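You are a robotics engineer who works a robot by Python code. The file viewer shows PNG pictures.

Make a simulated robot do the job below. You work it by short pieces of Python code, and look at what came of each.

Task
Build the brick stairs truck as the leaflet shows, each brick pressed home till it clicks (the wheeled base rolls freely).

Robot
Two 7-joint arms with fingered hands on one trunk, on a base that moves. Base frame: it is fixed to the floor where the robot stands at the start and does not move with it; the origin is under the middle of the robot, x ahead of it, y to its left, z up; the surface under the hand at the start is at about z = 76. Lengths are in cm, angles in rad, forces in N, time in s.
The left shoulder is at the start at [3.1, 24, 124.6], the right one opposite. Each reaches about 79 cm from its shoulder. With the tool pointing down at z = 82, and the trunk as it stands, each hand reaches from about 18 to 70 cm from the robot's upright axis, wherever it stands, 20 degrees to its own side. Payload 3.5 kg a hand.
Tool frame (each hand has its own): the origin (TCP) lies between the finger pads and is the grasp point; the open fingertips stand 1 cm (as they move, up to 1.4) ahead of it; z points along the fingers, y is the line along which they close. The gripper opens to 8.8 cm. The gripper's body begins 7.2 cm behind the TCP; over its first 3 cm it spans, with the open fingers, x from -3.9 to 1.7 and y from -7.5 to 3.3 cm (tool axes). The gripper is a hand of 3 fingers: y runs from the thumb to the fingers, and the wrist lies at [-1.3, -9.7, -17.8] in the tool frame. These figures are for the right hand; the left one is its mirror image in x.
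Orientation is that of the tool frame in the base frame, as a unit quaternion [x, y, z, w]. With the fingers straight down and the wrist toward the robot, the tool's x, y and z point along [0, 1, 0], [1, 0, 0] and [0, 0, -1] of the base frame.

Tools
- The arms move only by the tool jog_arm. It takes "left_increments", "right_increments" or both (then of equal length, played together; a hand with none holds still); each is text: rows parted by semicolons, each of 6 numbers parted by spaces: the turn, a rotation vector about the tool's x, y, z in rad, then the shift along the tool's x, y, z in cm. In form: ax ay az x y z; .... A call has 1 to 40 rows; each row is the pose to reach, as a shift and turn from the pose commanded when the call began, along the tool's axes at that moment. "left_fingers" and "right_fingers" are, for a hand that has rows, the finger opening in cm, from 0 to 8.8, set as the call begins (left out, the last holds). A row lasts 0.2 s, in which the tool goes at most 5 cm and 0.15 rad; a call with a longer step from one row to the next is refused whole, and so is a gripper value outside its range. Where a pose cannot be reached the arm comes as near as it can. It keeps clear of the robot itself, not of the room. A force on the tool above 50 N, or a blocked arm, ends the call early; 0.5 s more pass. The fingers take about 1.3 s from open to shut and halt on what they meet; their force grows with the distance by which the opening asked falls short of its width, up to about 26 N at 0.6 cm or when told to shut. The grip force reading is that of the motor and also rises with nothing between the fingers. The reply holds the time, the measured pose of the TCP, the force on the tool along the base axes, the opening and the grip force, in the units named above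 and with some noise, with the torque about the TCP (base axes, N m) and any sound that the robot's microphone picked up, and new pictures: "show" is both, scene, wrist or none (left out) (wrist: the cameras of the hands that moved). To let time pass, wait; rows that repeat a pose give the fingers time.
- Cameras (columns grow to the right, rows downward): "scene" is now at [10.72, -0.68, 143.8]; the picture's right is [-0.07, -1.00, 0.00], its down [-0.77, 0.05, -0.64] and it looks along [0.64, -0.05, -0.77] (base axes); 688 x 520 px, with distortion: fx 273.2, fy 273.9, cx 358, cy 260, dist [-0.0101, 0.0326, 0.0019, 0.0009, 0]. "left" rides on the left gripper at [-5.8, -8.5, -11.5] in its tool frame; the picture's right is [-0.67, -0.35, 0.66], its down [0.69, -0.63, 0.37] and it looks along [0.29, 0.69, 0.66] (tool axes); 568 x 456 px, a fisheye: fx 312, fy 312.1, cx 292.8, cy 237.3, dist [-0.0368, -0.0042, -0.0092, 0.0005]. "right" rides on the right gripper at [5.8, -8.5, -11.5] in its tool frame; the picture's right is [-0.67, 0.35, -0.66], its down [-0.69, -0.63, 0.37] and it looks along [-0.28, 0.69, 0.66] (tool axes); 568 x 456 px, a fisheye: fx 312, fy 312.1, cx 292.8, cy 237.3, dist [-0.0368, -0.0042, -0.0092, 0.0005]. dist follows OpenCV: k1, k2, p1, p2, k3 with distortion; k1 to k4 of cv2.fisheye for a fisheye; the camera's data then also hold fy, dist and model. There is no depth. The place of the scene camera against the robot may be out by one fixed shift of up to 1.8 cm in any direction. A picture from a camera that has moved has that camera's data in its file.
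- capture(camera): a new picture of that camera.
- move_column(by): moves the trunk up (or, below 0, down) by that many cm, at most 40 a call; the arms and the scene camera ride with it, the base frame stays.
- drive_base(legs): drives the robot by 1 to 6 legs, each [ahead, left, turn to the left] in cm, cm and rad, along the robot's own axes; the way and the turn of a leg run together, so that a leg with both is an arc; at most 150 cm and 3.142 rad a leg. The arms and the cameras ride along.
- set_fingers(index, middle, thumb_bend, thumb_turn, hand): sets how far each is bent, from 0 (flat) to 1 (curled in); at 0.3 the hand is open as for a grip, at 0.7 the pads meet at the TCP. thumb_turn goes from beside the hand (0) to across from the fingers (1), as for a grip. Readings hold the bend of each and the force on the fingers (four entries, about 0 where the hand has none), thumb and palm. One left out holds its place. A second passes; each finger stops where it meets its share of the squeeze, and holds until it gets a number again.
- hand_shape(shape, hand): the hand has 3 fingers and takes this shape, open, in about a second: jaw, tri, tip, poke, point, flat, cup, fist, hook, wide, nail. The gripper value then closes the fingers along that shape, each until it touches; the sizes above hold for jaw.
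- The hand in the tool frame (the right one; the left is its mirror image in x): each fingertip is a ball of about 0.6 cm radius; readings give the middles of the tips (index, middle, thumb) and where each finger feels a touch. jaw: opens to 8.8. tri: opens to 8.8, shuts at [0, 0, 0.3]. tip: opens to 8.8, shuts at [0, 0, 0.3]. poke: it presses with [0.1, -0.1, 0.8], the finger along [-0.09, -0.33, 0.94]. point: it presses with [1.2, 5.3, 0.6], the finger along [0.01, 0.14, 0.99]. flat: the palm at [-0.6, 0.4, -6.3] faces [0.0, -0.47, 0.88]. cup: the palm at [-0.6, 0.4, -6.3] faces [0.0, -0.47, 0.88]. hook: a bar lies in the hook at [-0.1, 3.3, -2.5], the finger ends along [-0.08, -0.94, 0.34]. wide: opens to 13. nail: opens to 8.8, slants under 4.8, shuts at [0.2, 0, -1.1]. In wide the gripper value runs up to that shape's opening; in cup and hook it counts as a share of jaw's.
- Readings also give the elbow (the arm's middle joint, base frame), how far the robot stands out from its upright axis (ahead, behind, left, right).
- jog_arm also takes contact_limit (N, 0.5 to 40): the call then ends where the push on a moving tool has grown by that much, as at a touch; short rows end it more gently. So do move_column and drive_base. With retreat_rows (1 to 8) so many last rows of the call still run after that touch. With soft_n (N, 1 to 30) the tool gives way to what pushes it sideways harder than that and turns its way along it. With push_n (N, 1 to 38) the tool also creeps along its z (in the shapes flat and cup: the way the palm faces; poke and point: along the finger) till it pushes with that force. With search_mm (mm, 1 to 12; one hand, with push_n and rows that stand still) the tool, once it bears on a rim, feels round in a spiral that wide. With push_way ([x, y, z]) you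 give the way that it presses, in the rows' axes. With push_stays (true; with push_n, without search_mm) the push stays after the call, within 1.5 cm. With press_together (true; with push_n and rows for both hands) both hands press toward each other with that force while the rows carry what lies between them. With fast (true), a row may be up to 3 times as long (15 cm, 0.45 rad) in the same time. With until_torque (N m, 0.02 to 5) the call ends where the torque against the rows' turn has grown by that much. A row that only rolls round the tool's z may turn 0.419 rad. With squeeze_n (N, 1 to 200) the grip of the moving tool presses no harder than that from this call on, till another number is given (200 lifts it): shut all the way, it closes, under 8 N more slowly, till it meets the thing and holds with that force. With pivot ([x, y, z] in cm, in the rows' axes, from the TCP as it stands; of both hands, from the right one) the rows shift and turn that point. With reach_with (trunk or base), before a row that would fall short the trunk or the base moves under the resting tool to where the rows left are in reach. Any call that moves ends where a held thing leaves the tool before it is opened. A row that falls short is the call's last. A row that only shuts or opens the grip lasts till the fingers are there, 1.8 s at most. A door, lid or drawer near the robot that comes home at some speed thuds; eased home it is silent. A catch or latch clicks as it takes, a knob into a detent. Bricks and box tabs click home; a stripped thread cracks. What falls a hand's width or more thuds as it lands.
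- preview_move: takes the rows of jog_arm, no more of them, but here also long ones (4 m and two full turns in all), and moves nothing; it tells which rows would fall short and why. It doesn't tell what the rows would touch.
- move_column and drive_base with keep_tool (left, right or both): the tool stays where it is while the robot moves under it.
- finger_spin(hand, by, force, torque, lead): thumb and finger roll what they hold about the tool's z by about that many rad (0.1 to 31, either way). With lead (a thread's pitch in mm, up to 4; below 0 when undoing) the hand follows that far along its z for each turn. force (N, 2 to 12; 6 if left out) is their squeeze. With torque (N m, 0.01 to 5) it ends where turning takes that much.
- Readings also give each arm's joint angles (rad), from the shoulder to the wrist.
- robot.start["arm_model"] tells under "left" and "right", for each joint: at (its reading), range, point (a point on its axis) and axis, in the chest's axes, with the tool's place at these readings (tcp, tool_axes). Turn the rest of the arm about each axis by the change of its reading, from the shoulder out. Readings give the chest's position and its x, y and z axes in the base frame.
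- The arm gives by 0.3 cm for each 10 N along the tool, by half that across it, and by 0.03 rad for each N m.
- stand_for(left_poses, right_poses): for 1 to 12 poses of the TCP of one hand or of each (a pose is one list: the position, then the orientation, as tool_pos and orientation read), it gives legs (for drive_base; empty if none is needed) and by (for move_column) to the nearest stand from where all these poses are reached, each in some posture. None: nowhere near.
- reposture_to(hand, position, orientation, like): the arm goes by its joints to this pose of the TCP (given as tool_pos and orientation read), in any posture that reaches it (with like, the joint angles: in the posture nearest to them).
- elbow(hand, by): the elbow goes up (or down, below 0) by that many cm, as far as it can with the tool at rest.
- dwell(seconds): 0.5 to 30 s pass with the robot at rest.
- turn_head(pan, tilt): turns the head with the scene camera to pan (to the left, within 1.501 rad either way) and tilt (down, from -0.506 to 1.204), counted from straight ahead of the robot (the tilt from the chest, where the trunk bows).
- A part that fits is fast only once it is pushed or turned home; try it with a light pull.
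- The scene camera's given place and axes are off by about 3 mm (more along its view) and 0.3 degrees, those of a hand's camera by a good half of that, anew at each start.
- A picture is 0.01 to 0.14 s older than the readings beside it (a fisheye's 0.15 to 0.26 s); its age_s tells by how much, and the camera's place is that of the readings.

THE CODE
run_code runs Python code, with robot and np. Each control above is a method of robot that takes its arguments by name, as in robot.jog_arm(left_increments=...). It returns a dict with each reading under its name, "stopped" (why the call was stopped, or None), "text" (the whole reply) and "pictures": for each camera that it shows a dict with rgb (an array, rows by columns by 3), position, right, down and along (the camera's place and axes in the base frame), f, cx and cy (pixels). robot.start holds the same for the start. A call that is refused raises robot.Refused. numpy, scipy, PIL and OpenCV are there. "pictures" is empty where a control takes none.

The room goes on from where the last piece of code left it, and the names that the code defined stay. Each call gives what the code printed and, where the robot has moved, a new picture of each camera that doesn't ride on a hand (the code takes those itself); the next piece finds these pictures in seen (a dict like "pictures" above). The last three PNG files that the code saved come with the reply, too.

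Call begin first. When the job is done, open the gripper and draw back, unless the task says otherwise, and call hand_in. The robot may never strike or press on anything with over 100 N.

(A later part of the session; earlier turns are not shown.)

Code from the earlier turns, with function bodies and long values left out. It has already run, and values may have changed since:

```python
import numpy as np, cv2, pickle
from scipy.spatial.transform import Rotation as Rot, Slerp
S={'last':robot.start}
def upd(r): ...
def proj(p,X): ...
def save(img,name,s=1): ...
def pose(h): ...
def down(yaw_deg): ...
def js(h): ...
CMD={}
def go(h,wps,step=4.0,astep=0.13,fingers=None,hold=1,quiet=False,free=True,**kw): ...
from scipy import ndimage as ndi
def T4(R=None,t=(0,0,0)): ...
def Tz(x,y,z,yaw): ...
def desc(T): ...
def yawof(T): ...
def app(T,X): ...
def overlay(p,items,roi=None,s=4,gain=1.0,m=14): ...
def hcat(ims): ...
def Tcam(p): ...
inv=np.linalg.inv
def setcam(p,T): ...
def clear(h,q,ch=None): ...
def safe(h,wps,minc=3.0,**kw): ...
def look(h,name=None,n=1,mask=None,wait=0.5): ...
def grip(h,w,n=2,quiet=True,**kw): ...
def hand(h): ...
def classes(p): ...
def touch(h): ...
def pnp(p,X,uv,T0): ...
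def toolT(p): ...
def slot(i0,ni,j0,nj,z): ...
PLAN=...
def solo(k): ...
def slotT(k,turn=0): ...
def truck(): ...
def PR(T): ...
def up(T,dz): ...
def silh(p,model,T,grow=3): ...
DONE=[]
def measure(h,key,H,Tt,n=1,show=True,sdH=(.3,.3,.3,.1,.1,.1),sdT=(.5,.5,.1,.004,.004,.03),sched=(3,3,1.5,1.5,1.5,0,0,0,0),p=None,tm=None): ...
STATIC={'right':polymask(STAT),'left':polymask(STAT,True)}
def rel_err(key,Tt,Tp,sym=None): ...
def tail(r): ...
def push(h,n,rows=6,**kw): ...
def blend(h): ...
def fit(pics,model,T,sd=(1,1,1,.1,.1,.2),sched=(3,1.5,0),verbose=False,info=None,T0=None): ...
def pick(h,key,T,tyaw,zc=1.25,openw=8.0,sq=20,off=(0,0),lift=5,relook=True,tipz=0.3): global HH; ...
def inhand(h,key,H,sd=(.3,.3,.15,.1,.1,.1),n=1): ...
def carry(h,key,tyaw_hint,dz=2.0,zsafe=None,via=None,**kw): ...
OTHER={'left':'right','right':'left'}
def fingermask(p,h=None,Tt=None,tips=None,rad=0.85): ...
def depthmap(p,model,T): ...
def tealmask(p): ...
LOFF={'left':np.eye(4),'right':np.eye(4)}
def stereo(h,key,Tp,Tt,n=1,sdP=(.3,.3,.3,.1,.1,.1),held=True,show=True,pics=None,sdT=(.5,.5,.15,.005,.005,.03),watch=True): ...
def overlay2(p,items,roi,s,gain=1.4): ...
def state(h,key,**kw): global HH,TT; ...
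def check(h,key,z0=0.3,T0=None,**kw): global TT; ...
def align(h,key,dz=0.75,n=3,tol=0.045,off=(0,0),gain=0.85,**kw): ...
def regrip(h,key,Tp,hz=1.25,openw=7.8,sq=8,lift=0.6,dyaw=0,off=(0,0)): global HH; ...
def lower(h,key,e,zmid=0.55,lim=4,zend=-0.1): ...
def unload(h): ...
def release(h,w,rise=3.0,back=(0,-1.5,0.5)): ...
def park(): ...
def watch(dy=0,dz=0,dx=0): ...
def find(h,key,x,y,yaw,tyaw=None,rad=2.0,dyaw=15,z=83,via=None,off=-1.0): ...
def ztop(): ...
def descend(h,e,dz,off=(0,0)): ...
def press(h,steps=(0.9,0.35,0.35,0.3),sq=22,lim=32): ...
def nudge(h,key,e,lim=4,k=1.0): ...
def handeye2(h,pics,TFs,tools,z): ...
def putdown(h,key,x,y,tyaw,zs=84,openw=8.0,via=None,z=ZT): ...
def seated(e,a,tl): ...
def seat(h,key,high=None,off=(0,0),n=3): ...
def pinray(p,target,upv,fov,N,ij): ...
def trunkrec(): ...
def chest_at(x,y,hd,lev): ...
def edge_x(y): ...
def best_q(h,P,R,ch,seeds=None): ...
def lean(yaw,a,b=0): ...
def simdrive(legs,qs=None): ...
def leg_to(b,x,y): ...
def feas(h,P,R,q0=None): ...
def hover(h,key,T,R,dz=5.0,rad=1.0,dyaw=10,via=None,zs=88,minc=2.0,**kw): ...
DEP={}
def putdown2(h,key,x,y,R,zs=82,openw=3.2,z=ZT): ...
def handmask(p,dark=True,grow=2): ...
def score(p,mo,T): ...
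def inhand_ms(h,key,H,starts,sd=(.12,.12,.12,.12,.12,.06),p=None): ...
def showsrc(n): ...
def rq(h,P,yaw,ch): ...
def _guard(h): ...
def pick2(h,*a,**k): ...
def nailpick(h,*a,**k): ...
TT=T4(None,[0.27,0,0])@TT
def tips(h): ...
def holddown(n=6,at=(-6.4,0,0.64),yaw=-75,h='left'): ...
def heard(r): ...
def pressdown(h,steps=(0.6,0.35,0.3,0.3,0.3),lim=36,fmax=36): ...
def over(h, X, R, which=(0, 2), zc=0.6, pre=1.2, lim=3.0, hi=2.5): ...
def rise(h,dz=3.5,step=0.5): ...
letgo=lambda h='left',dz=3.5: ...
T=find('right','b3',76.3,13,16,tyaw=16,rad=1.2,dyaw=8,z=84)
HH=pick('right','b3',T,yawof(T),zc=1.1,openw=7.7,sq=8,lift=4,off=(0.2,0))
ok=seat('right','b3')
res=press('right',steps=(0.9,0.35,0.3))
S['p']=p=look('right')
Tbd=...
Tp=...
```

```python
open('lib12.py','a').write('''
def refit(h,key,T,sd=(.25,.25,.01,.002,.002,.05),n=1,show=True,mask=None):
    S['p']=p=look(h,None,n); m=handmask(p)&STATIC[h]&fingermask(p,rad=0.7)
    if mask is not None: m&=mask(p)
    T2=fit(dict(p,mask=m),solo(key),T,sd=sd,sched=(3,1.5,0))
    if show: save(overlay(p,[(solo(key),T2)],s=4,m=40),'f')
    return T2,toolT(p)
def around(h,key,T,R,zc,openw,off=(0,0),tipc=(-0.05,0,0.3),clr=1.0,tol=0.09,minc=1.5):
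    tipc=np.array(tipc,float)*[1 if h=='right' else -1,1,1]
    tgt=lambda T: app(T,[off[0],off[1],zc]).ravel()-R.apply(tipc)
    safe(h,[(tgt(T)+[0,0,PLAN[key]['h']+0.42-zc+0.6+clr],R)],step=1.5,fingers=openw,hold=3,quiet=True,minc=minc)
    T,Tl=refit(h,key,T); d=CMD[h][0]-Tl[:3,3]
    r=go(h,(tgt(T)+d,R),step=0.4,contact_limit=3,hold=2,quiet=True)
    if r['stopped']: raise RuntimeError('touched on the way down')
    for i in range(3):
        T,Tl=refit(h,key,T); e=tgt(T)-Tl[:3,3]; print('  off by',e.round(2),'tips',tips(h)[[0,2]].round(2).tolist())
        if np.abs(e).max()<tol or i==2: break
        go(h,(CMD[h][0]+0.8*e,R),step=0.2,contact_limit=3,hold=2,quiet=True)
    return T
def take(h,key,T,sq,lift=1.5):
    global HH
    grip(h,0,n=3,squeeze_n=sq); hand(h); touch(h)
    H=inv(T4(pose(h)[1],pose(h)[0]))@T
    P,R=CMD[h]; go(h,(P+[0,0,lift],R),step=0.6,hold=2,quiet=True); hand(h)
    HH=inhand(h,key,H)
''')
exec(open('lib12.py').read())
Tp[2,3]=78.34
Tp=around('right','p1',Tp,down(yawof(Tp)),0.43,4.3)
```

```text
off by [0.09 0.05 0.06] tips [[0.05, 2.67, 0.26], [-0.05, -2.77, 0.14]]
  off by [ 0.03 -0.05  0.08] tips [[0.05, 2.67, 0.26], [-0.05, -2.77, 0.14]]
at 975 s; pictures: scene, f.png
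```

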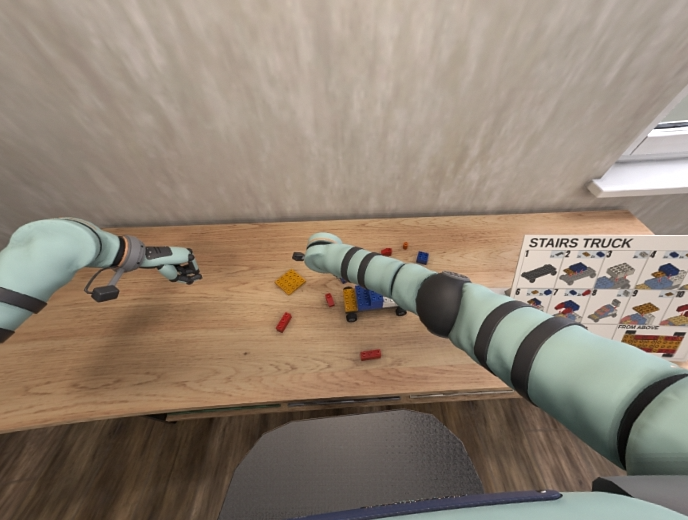

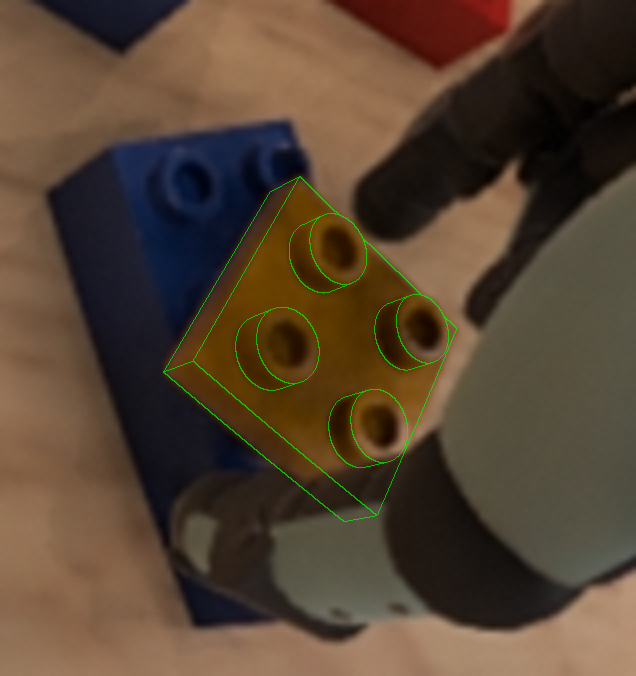

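```python
take('right','p1',Tp,4,lift=1.5)
```

```text
right tip w 2.73 g 3.8 tips [[0.05, 1.96, 0.34], [-0.8, -0.28, -4.56], [0.05, -2.09, 0.21]] bend [0.57, 0.97, 0.56, 1.0] ff [3.3, 0.0, 0.0, 0.1, 3.4, 0.0] F [0.1, -0.3, -0.6]
   touch [[-0.01, 1.44, 0.24], None, [-0.02, -1.6, 0.2]] pos [75.87  6.01 78.87]
right tip w 2.73 g 4.4 tips [[0.05, 1.96, 0.34], [-0.8, -0.28, -4.56], [0.05, -2.09, 0.21]] bend [0.57, 0.97, 0.56, 1.0] ff [3.4, 0.0, 0.0, 0.0, 3.4, 0.0] F [1.1, -0.3, 0.8]
  in hand [-0.096 -0.063  0.611] expected [0.028 0.106 0.522] rot [ 1.1 -0.2  0.3]
at 978 s; pictures: scene, h.png
```

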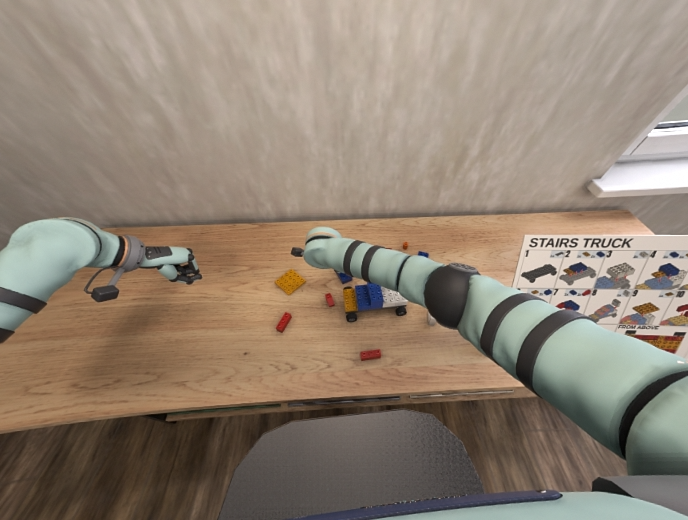

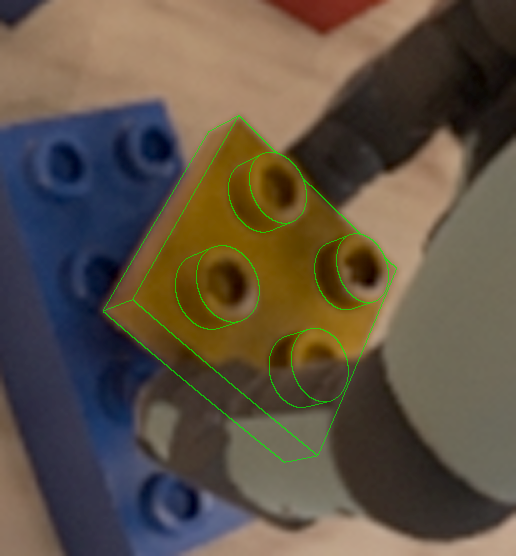

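```python
carry('right','p1',-5,dz=2.8)
watch(dy=-3)
e=align('right','p1',dz=2.7,off=(-0.3,0),n=1,tol=0.12)
```

```text
right at [64.85  2.7  84.42] err [-0.18 -0.14 -0.06] ang 0.003 F [-0.2, -0.3, -0.4] w 2.72 g 3.9 stop: None
right tip w 2.72 g 3.9 tips [[0.05, 1.96, 0.34], [-0.8, -0.28, -4.56], [0.05, -2.09, 0.21]] bend [0.57, 0.97, 0.56, 1.0] ff [3.4, 0.1, 0.0, 0.1, 3.2, 0.0] F [-0.2, -0.3, -0.4]
  now [ 0.223 -0.015  2.751] yaw 1.09 tilt [-4.2 -0.9] | H [-0.11 -0.05  0.52] | truck [64.69 -0.32 79.29] -94.3 reg [-0.04 -0.23 -0.1 ] F [-0.05, -0.14, 0.27]
  now [-0.589 -0.     2.676] yaw -1.03 tilt [2.9 1. ] | H [-0.08 -0.07  0.59] | truck [64.63 -0.4  79.26] -94.3 reg [0.06 0.08 0.04] F [-0.06, 0.17, 0.07]
at 987 s; pictures: scene, m.png
```

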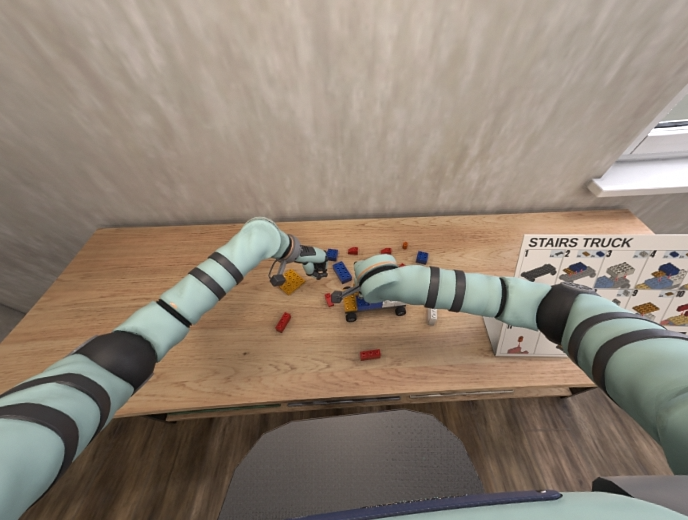

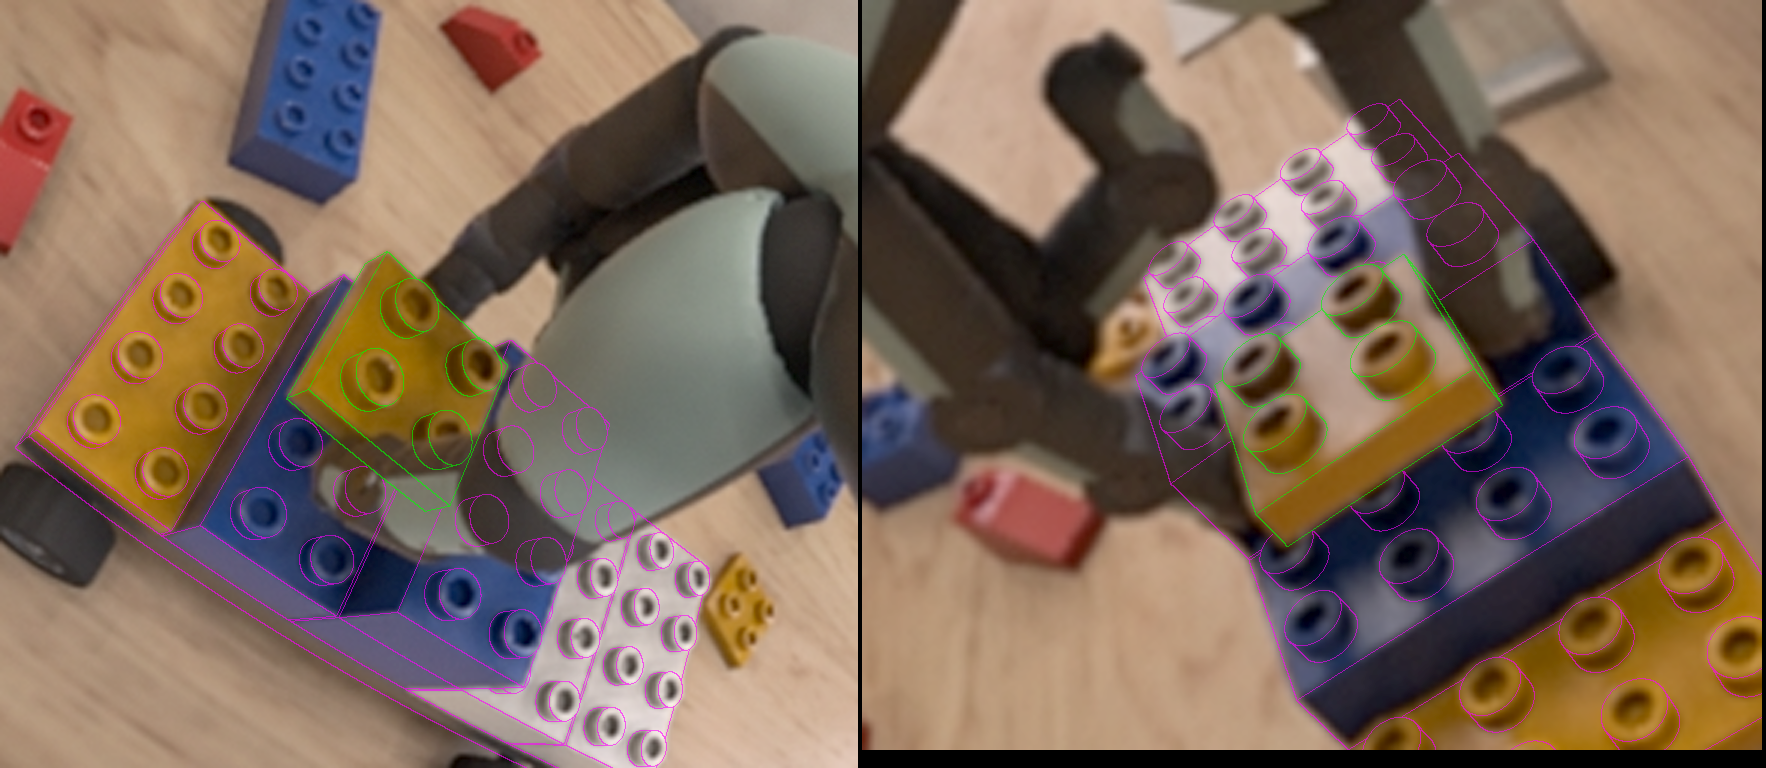

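```python
js('right'); print(clear('right',S['last']['right_joint angles']))
e=align('right','p1',dz=1.0,off=(-0.2,0),n=1,tol=0.1)
e=align('right','p1',dz=0.9,off=(-0.04,0),n=3,tol=0.05)
```

```text
right q [0.812, 0.524, -1.155, 1.745, 0.742, -1.569, 1.831] elbow [41.26, -23.09, 105.01]
[10.013 20.437 27.38 ]
  now [-0.573 -0.001  2.672] yaw -1.00 tilt [3.  0.9] | H [-0.08 -0.07  0.59] | truck [64.63 -0.38 79.26] -94.3 reg [ 0.   -0.01  0.01] F [0.14, -0.03, -0.21]
  now [-0.177  0.132  1.024] yaw 0.02 tilt [-0.2 -0.5] | H [-0.1  -0.06  0.6 ] | truck [64.57 -0.46 79.28] -94.4 reg [ 0.06  0.05 -0.05] F [0.02, -0.04, 0.2]
  now [-0.182  0.129  1.033] yaw -0.01 tilt [-0.2 -0.5] | H [-0.1  -0.06  0.6 ] | truck [64.57 -0.46 79.28] -94.4 reg [0.01 0.01 0.  ] F [0.26, -0.45, -0.03]
  now [-0.078 -0.011  0.924] yaw 2.04 tilt [-3.7 -2.4] | H [-0.14 -0.07  0.55] | truck [64.63 -0.49 79.28] -94.3 reg [-0.08  0.03 -0.  ] F [-0.16, -0.36, 0.29]
  now [-0.07  -0.025  1.197] yaw 0.79 tilt [-8.5 -1.1] | H [-0.09 -0.07  0.3 ] | truck [64.59 -0.43 79.23] -94.2 reg [ 0.04 -0.03  0.07] F [0.23, -0.11, 0.14]
  now [0.025 0.028 0.936] yaw 4.57 tilt [-5.1 -1.3] | H [-0.11 -0.04  0.31] | truck [64.64 -0.48 79.17] -94.4 reg [-0.04  0.05  0.06] F [-0.63, -0.07, 2.68]
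at 994 s; pictures: scene, m.png
```

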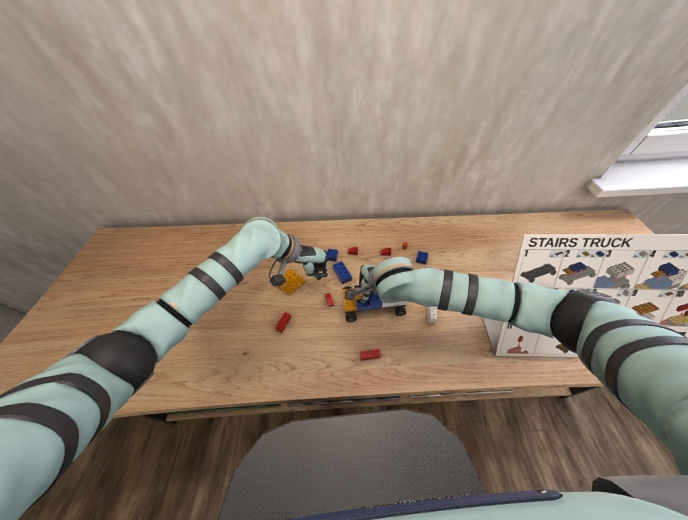

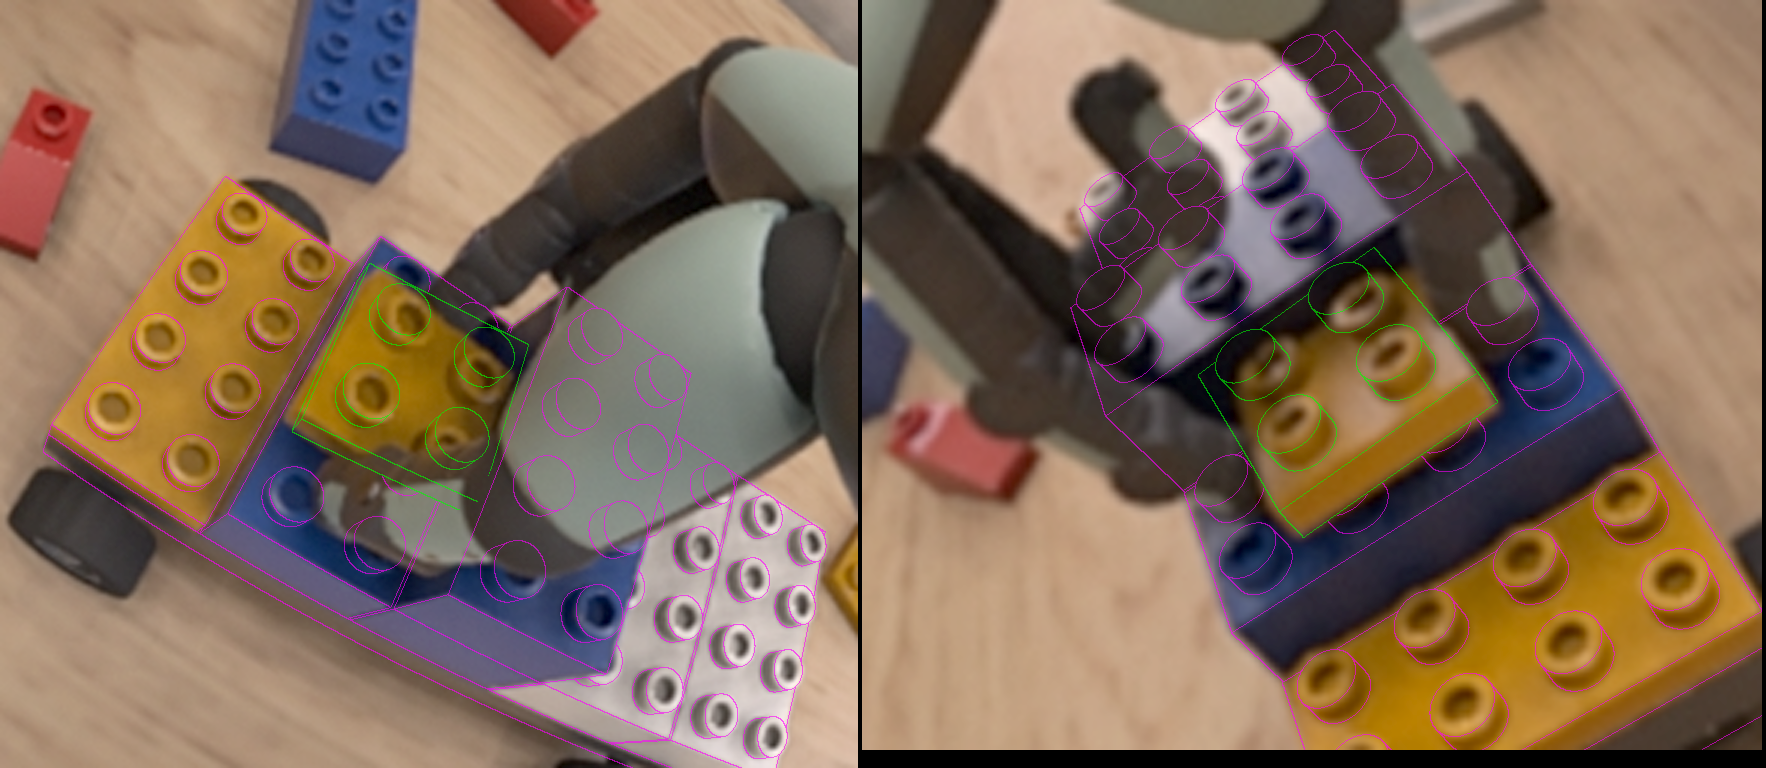

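```python
Vbad=S['V']
P,R=CMD['right']; go('right',(P+[0,0.15,0.8],down(yawof(TT)+90)),step=0.3,astep=0.05,hold=2)
for n in ['classes','fit','normal_eq','hmask','cap']: showsrc(n)
pr=look('right',None,3); pl=look('left',None,3,wait=0)
HH0=HH.copy()
def showmask(p,m,roi,s=5):
    im=p['rgb'].copy().astype(float); im=np.clip(im*1.4,0,255); im[~m]=im[~m]*0.5+np.array([0,90,90]); x0,y0,x1,y1=roi
    return cv2.resize(im[y0:y1,x0:x1].astype(np.uint8),None,fx=s,fy=s,interpolation=cv2.INTER_CUBIC)
ims=[]
for v in Vbad:
    c=proj(v,app(TT,[-3.2,0,3.2]))[0].astype(int); roi=(c[0]-70,c[1]-70,c[0]+70,c[1]+70)
    ims.append(showmask(v,handmask(v)&STATIC[v['cam']],roi))
save(hcat(ims),'a')
```

```text
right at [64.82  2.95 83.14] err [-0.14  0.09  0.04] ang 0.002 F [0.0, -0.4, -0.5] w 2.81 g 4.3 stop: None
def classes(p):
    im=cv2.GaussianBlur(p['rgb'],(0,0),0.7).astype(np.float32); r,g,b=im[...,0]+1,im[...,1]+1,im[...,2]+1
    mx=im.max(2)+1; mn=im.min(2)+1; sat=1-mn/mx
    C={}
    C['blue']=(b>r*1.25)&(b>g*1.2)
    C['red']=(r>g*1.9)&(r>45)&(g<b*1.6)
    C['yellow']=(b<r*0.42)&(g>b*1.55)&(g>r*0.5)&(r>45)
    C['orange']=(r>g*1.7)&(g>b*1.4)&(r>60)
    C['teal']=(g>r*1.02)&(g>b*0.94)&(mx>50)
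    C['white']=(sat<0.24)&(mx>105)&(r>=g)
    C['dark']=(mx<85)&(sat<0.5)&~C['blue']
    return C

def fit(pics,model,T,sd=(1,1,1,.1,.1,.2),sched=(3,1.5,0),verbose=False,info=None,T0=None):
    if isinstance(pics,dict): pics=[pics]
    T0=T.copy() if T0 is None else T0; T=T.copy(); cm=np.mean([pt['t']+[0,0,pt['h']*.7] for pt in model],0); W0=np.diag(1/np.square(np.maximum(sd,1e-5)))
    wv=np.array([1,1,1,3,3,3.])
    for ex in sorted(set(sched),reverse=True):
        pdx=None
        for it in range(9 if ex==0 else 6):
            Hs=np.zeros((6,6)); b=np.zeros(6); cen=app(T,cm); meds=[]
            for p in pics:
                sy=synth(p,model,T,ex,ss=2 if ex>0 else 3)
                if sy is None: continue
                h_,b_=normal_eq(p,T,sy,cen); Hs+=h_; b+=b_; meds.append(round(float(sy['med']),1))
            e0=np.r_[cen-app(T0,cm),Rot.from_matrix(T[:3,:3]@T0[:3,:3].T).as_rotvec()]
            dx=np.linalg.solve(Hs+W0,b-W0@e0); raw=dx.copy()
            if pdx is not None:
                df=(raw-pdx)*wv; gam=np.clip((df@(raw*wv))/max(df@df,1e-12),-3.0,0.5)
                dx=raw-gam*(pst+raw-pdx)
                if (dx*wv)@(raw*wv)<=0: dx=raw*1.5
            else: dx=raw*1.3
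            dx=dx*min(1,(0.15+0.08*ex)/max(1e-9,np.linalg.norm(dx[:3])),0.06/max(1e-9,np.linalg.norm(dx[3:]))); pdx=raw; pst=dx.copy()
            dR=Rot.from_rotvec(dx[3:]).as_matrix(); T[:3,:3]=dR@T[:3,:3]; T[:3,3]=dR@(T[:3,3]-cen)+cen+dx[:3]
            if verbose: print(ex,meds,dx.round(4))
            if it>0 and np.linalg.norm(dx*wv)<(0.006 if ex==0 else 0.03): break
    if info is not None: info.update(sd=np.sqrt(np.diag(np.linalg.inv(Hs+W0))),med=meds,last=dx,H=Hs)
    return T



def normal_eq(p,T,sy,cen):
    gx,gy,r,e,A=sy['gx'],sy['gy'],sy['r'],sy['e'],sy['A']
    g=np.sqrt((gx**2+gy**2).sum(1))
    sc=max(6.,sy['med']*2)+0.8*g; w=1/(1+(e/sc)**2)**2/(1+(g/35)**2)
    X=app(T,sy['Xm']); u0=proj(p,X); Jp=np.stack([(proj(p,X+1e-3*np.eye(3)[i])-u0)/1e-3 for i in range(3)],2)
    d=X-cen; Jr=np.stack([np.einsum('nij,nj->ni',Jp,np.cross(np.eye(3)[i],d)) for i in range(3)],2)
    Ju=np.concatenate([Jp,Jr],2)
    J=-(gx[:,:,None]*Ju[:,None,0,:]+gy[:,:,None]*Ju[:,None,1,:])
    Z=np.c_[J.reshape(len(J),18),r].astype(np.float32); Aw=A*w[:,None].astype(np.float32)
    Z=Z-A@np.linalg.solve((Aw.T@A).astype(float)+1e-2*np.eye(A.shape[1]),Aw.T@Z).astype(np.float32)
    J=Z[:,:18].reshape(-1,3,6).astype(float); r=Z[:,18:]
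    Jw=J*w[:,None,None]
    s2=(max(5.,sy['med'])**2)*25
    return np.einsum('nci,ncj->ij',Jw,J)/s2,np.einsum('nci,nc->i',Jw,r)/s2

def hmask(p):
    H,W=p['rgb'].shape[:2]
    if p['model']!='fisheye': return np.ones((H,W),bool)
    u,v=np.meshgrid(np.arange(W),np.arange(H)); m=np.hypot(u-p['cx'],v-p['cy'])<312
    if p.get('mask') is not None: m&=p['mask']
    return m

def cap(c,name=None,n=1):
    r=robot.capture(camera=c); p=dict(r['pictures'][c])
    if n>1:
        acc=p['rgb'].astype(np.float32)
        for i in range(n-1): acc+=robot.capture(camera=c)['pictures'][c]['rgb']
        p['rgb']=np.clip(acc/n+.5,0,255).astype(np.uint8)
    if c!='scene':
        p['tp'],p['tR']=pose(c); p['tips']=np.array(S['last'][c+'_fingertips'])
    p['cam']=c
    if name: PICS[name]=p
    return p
at 996 s; pictures: scene, a.png
```

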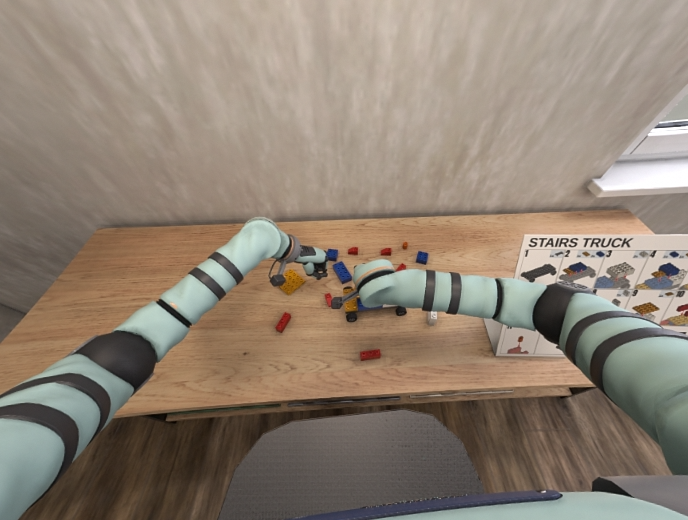

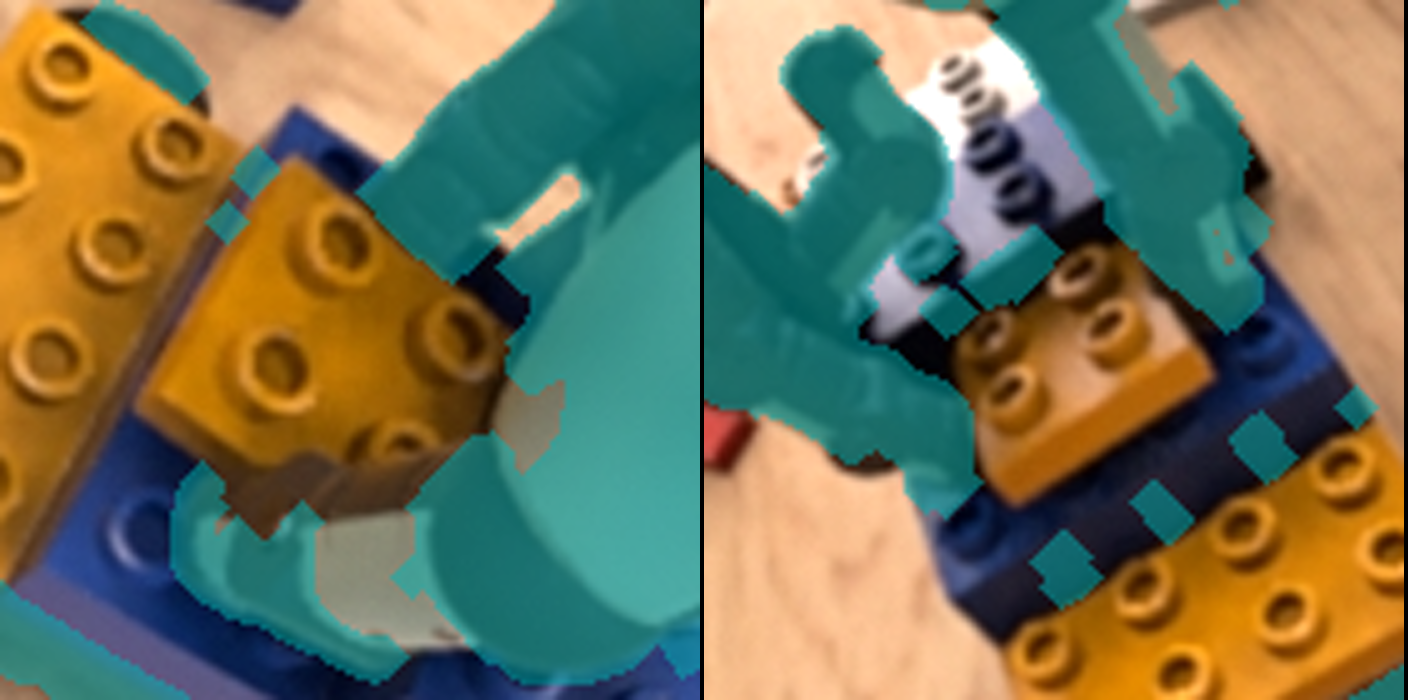

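```python
open('lib13.py','w').write('''
def partcol(p,col):
    im=cv2.GaussianBlur(p['rgb'],(0,0),0.7).astype(np.float32)+1; r,g,b=im[...,0],im[...,1],im[...,2]; C=classes(p)
    if col=='yellow': m=(b<0.3*r)&(g>0.5*r)&(r>55)
    elif col=='red': m=(r>2.2*g)&(r>45)
    elif col=='orange': m=(b<0.3*r)&(r>1.6*g)&(r>60)
    elif col=='blue': m=C['blue']
    else: m=(im.max(2)>105)&~C['teal']
    return m
def handmask2(pp,h,Tl,tps,col,rad=0.95):
    geo=~fingermask(pp,h,Tl,tps,rad=rad)
    m=ndi.binary_opening(geo&~partcol(pp,col),iterations=2)
    C=classes(pp); near=ndi.binary_dilation(geo|~fingermask(pp,rad=1.2),iterations=14)
    m|=ndi.binary_opening(C['teal']|(C['dark']&near),iterations=2)
    return ~ndi.binary_dilation(m,iterations=2)
def stereo(h,key,Tp,Tt,n=2,sdP=(.15,.15,.15,.03,.03,.05),held=True,show=True,pics=None,sdT=(.5,.5,.15,.005,.005,.03),watch=True,H0=None,sched=(3,1.5,0)):
    o=OTHER[h]
    if pics is None:
        p=look(h,None,n); q=look(o,None,n,wait=0) if watch else None
    else: p,q=pics
    Tl=toolT(p); T0=None
    if held:
        Tp=Tl@Tp
        if H0 is not None: T0=Tl@H0
    mo=solo(key) if key else None; S['raw']=(p,q)
    def tmask(pp,Tt,Tp):
        m=tealmask(pp)&STATIC[pp['cam']]&fingermask(pp)
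        if pp['cam']!=h: m&=fingermask(pp,h,Tl,p['tips'],rad=1.0)
        if key: m&=~ndi.binary_dilation(depthmap(pp,mo,Tp)<np.minimum(depthmap(pp,truck(),Tt),1e8),iterations=4)
        return m
    def pmask(pp,Tt,Tp):
        zp=depthmap(pp,mo,Tp); zt=depthmap(pp,truck(),Tt); zp2=ndi.minimum_filter(zp,9)
        return handmask2(pp,h,Tl,p['tips'],PLAN[key]['col'])&STATIC[pp['cam']]&~ndi.binary_dilation((zt<zp2-0.3)&(zp2<1e8),iterations=1)
    Tt1=fit(dict(p,mask=tmask(p,Tt,Tp)),truck(),Tt,sd=sdT,sched=(3,1.5,0))
    if not held and key: Tp=Tt1@inv(Tt)@Tp
    V=[p]
    if q is not None:
        q=setcam(q,LOFF[o]@Tcam(q))
        Tq=fit(dict(q,mask=tmask(q,Tt1,Tp)),truck(),Tt1,sd=(.2,.2,.2,.006,.006,.01),sched=(3,1.5,0))
        D=Tt1@inv(Tq); q=setcam(q,D@Tcam(q)); LOFF[o]=D@LOFF[o]; V.append(q)
        S['regd']=(Tq[:3,3]-Tt1[:3,3]).round(2)
    items=[(truck(),Tt1)]
    if key:
        V=[dict(v,mask=pmask(v,Tt1,Tp)) for v in V]; S['info']={}
        Tp=fit(V,mo,Tp,sd=sdP,sched=sched,T0=T0,info=S['info']); items=[(mo,Tp)]+items
    if show:
        ims=[]; big=key and PLAN[key]['nx']>=3
        for v,s in zip(V,(3,5) if big else (4,6)):
            if key:
                c=proj(v,app(Tp,[0,0,PLAN[key]['h']/2]))[0].astype(int); w=400//s; roi=(max(0,c[0]-w),max(0,c[1]-w+15),min(568,c[0]+w),min(456,c[1]+w-15))
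            else: roi=None
            ims.append(overlay2(dict(v,mask=None),items,roi,s))
        save(hcat(ims),'m')
    S['V']=V
    return Tl,Tp,Tt1
''')
exec(open('lib13.py').read())
Hg=inv(T4(down(0),[0,0,0]))@Tz(0,0,0,0); Hg[:3,3]=[-0.1,-0.06,0.6]
# keep the same quarter-turn as before
k=round(np.degrees(Rot.from_matrix(Hg[:3,:3].T@HH0[:3,:3]).as_rotvec()[2])/90); Hg=Hg@Tz(0,0,0,90*k)
Tl,Tp,Tt=stereo('right','p1',Hg,TT,pics=(pr,pl),sdP=(.3,.3,.3,.1,.1,.1))
H=inv(Tl)@Tp; print(H[:3,3].round(2),np.degrees(Rot.from_matrix(Hg[:3,:3].T@H[:3,:3]).as_rotvec()).round(1),rel_err('p1',Tt,Tp),S['info']['sd'].round(3),S['info']['med'])
ims=[]
for v in S['V']:
    c=proj(v,app(Tp,[0,0,.5]))[0].astype(int); roi=(c[0]-70,c[1]-70,c[0]+70,c[1]+70)
    ims.append(showmask(v,v['mask'],roi))
save(hcat(ims),'a')
```

```text
[-0.05 -0.    0.57] [-0.8  0.8  0.9] (array([-0.282, -0.035,  1.418]), np.float64(0.7342909534538506), array([-0.64 ,  1.004]), np.float64(0.0)) [0.01  0.009 0.011 0.006 0.007 0.005] [7.8, 9.9]
at 996 s; pictures: m.png, a.png
```

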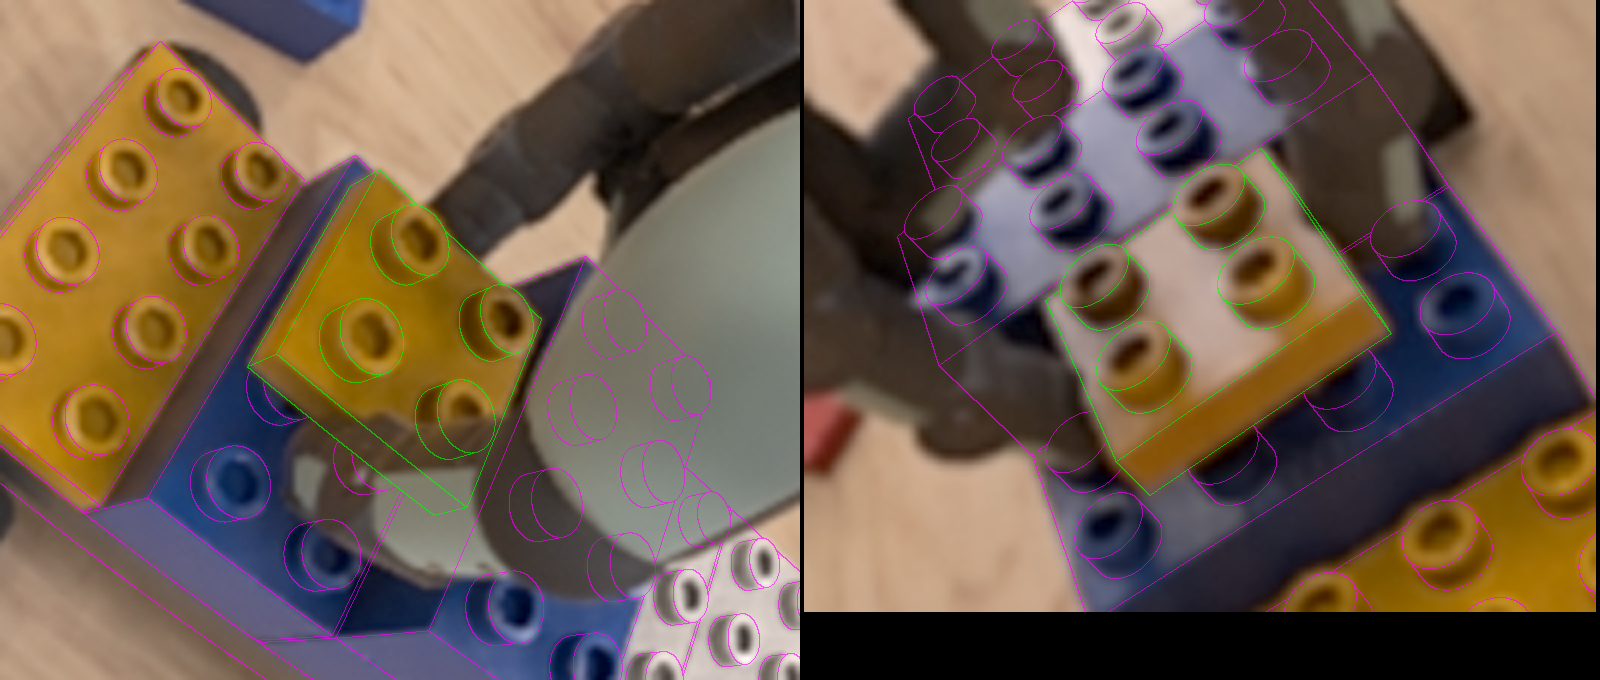

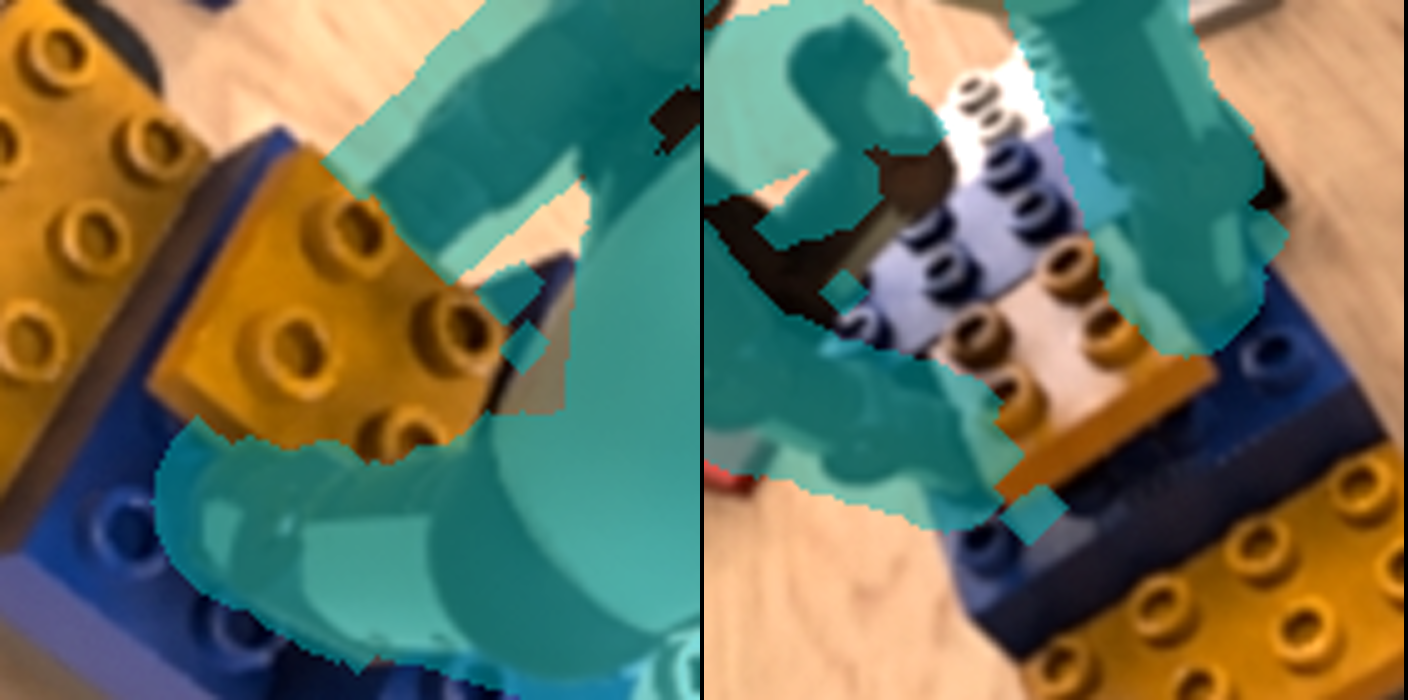

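```python
open('lib13.py','a').write('''
def align2(h,key,dz,off=(0,0),n=3,tol=0.045,ytol=0.7,ztol=0.15,gain=0.85,lvl=False,lim=2.5,**kw):
    for i in range(n+1):
        e,a,tl,turn,Tl=state(h,key,**kw)
        if PLAN[key]['kind']=='round': a=0
        if i==n or (np.abs(e[:2]-off).max()<tol and abs(a)<ytol and abs(e[2]-dz)<ztol): break
        Tp=Tl@HH; c=Tp[:3,3]; v=TT[:3,:3]@(np.r_[off,dz]-e)
        g=gain if np.linalg.norm(v)<0.25 else 1.0
        dR=Rot.from_rotvec([0,0,-np.radians(a)*0.9])
        if lvl and i==0: dR=Rot.from_rotvec(np.cross(Tp[:3,2],TT[:3,2]))*dR
        P,R=CMD[h]
        r=go(h,(P+g*v+dR.apply(Tl[:3,3]-c)-(Tl[:3,3]-c),dR*R),step=0.3,astep=0.05,hold=2,quiet=True,contact_limit=lim)
        if r['stopped']: return state(h,key,**kw)[:3]+(False,)
    return e,a,tl,True
def sink(h,key,e,off=(0,0),zend=0.0,lim=2.5,step=0.08,**kw):
    P,R=CMD[h]; v=TT[:3,:3]@np.r_[0.7*(np.array(off)-e[:2]),zend-e[2]]
    go(h,(P+v,R),step=step,contact_limit=lim,hold=2,quiet=True)
    return state(h,key,**kw)[:3]
''')
exec(open('lib13.py').read())
HH=H; HA=H.copy(); TT=Tt
e,a,tl,ok=align2('right','p1',1.05,off=(-0.04,0),n=4,H0=HA)
```

```text
now [-0.279 -0.033  1.41 ] yaw 0.69 tilt [-0.7  1. ] | H [-0.05 -0.    0.57] | truck [64.63 -0.59 79.28] -94.3 reg [ 0.   -0.   -0.01] F [0.46, -0.01, -0.06]
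  now [-0.06  -0.049  1.057] yaw -1.11 tilt [-0.5 -0.4] | H [-0.04 -0.07  0.62] | truck [64.65 -0.58 79.24] -94.4 reg [-0.02 -0.02  0.03] F [-0.13, -0.27, 0.3]
  now [-0.053  0.055  1.018] yaw 0.21 tilt [-0.6 -0.4] | H [-0.05 -0.07  0.61] | truck [64.62 -0.61 79.29] -94.4 reg [ 0.04  0.01 -0.06] F [-0.5, -0.04, 0.25]
  now [ 0.017 -0.052  1.053] yaw 0.28 tilt [-0.4 -0.4] | H [-0.05 -0.06  0.61] | truck [64.6  -0.55 79.21] -94.5 reg [ 0.01 -0.04  0.09] F [0.25, -0.23, 0.09]
  now [-0.113 -0.032  1.042] yaw -0.26 tilt [-0.7 -0.8] | H [-0.06 -0.07  0.61] | truck [64.63 -0.59 79.22] -94.3 reg [-0.03  0.03 -0.02] F [0.11, -0.26, -0.14]
at 1002 s; pictures: scene, m.png
```

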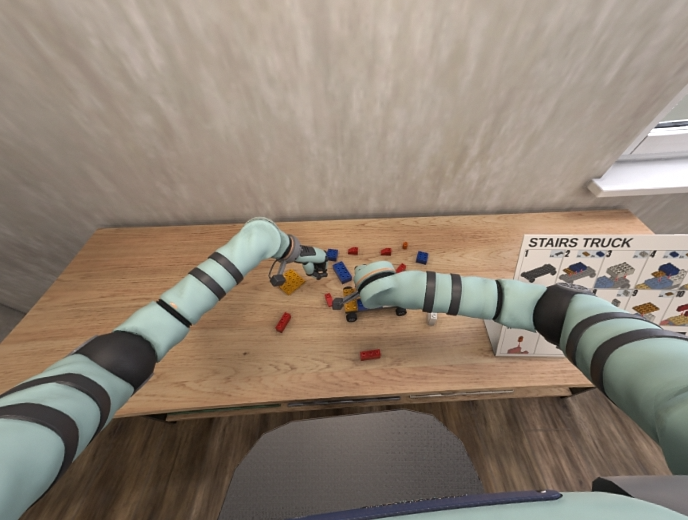

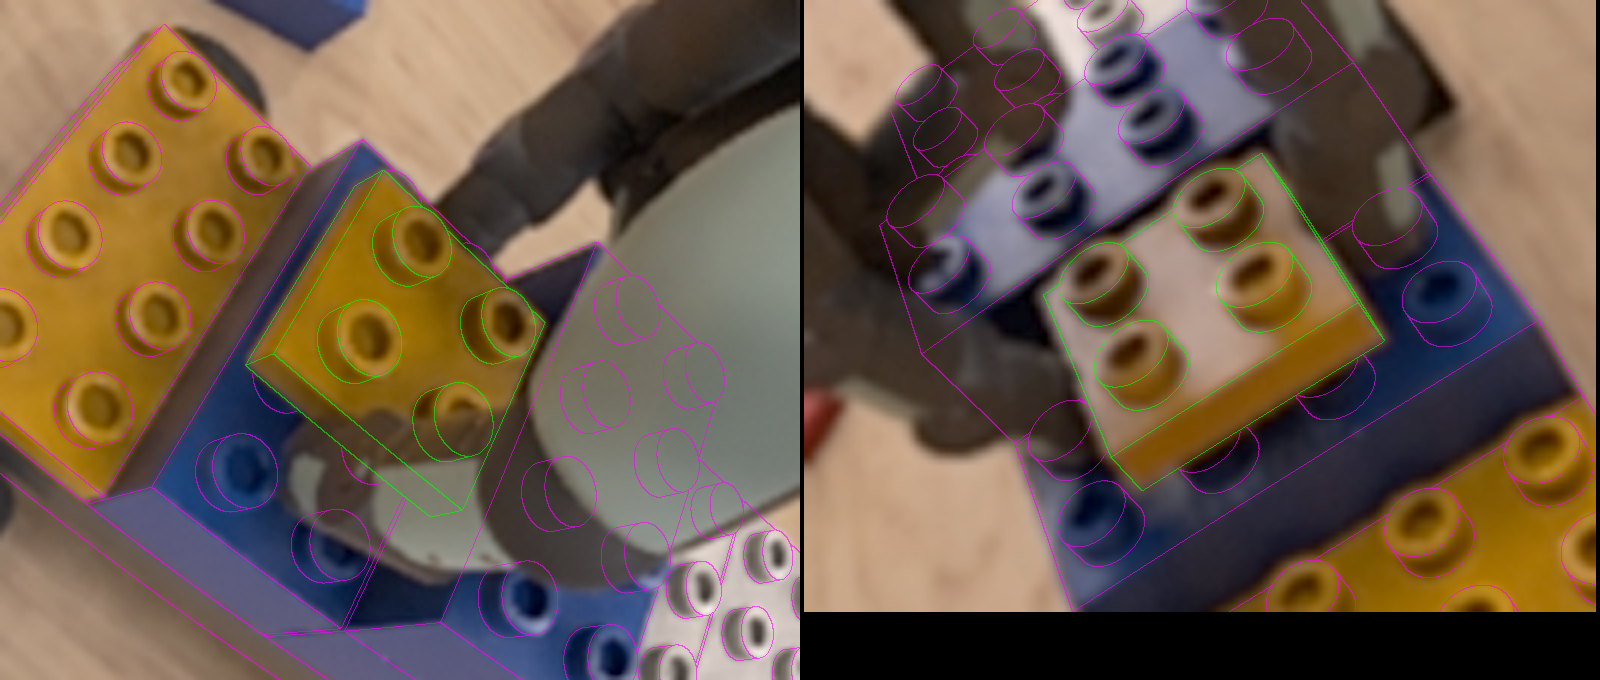

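```python
HA=HH.copy()
e,a,tl=sink('right','p1',e,off=(-0.02,0),zend=0.2,lim=2.0,H0=HA); hand('right'); touch('right')
```

```text
right at [65.03  2.76 82.47] err [0.04 0.13 0.54] ang 0.005 F [-1.3, -1.0, -0.3] w 2.61 g 3.8 stop: stopped in row 6 (right hand): the force on the tool changed by as much as was asked; the commanded pose now lies on the row's line, as far along as the tool got
  now [-0.012  0.085  0.811] yaw 0.22 tilt [-0.8 -0.6] | H [-0.08 -0.04  0.61] | truck [64.68 -0.49 79.21] -94.4 reg [-0.03 -0.03  0.01] F [-0.09, 0.16, -0.03]
right tip w 2.64 g 4.3 tips [[-0.02, 1.99, 0.33], [-0.82, -0.1, -4.59], [-0.03, -2.06, 0.32]] bend [0.57, 0.98, 0.58, 1.0] ff [3.8, 0.0, 0.0, 0.1, 3.9, 0.1] F [-0.8, 0.0, 0.5]
   touch [[0.04, 1.46, 0.28], None, [0.02, -1.59, 0.36]] pos [65.02  2.76 82.48]
at 1004 s; pictures: scene, m.png
```

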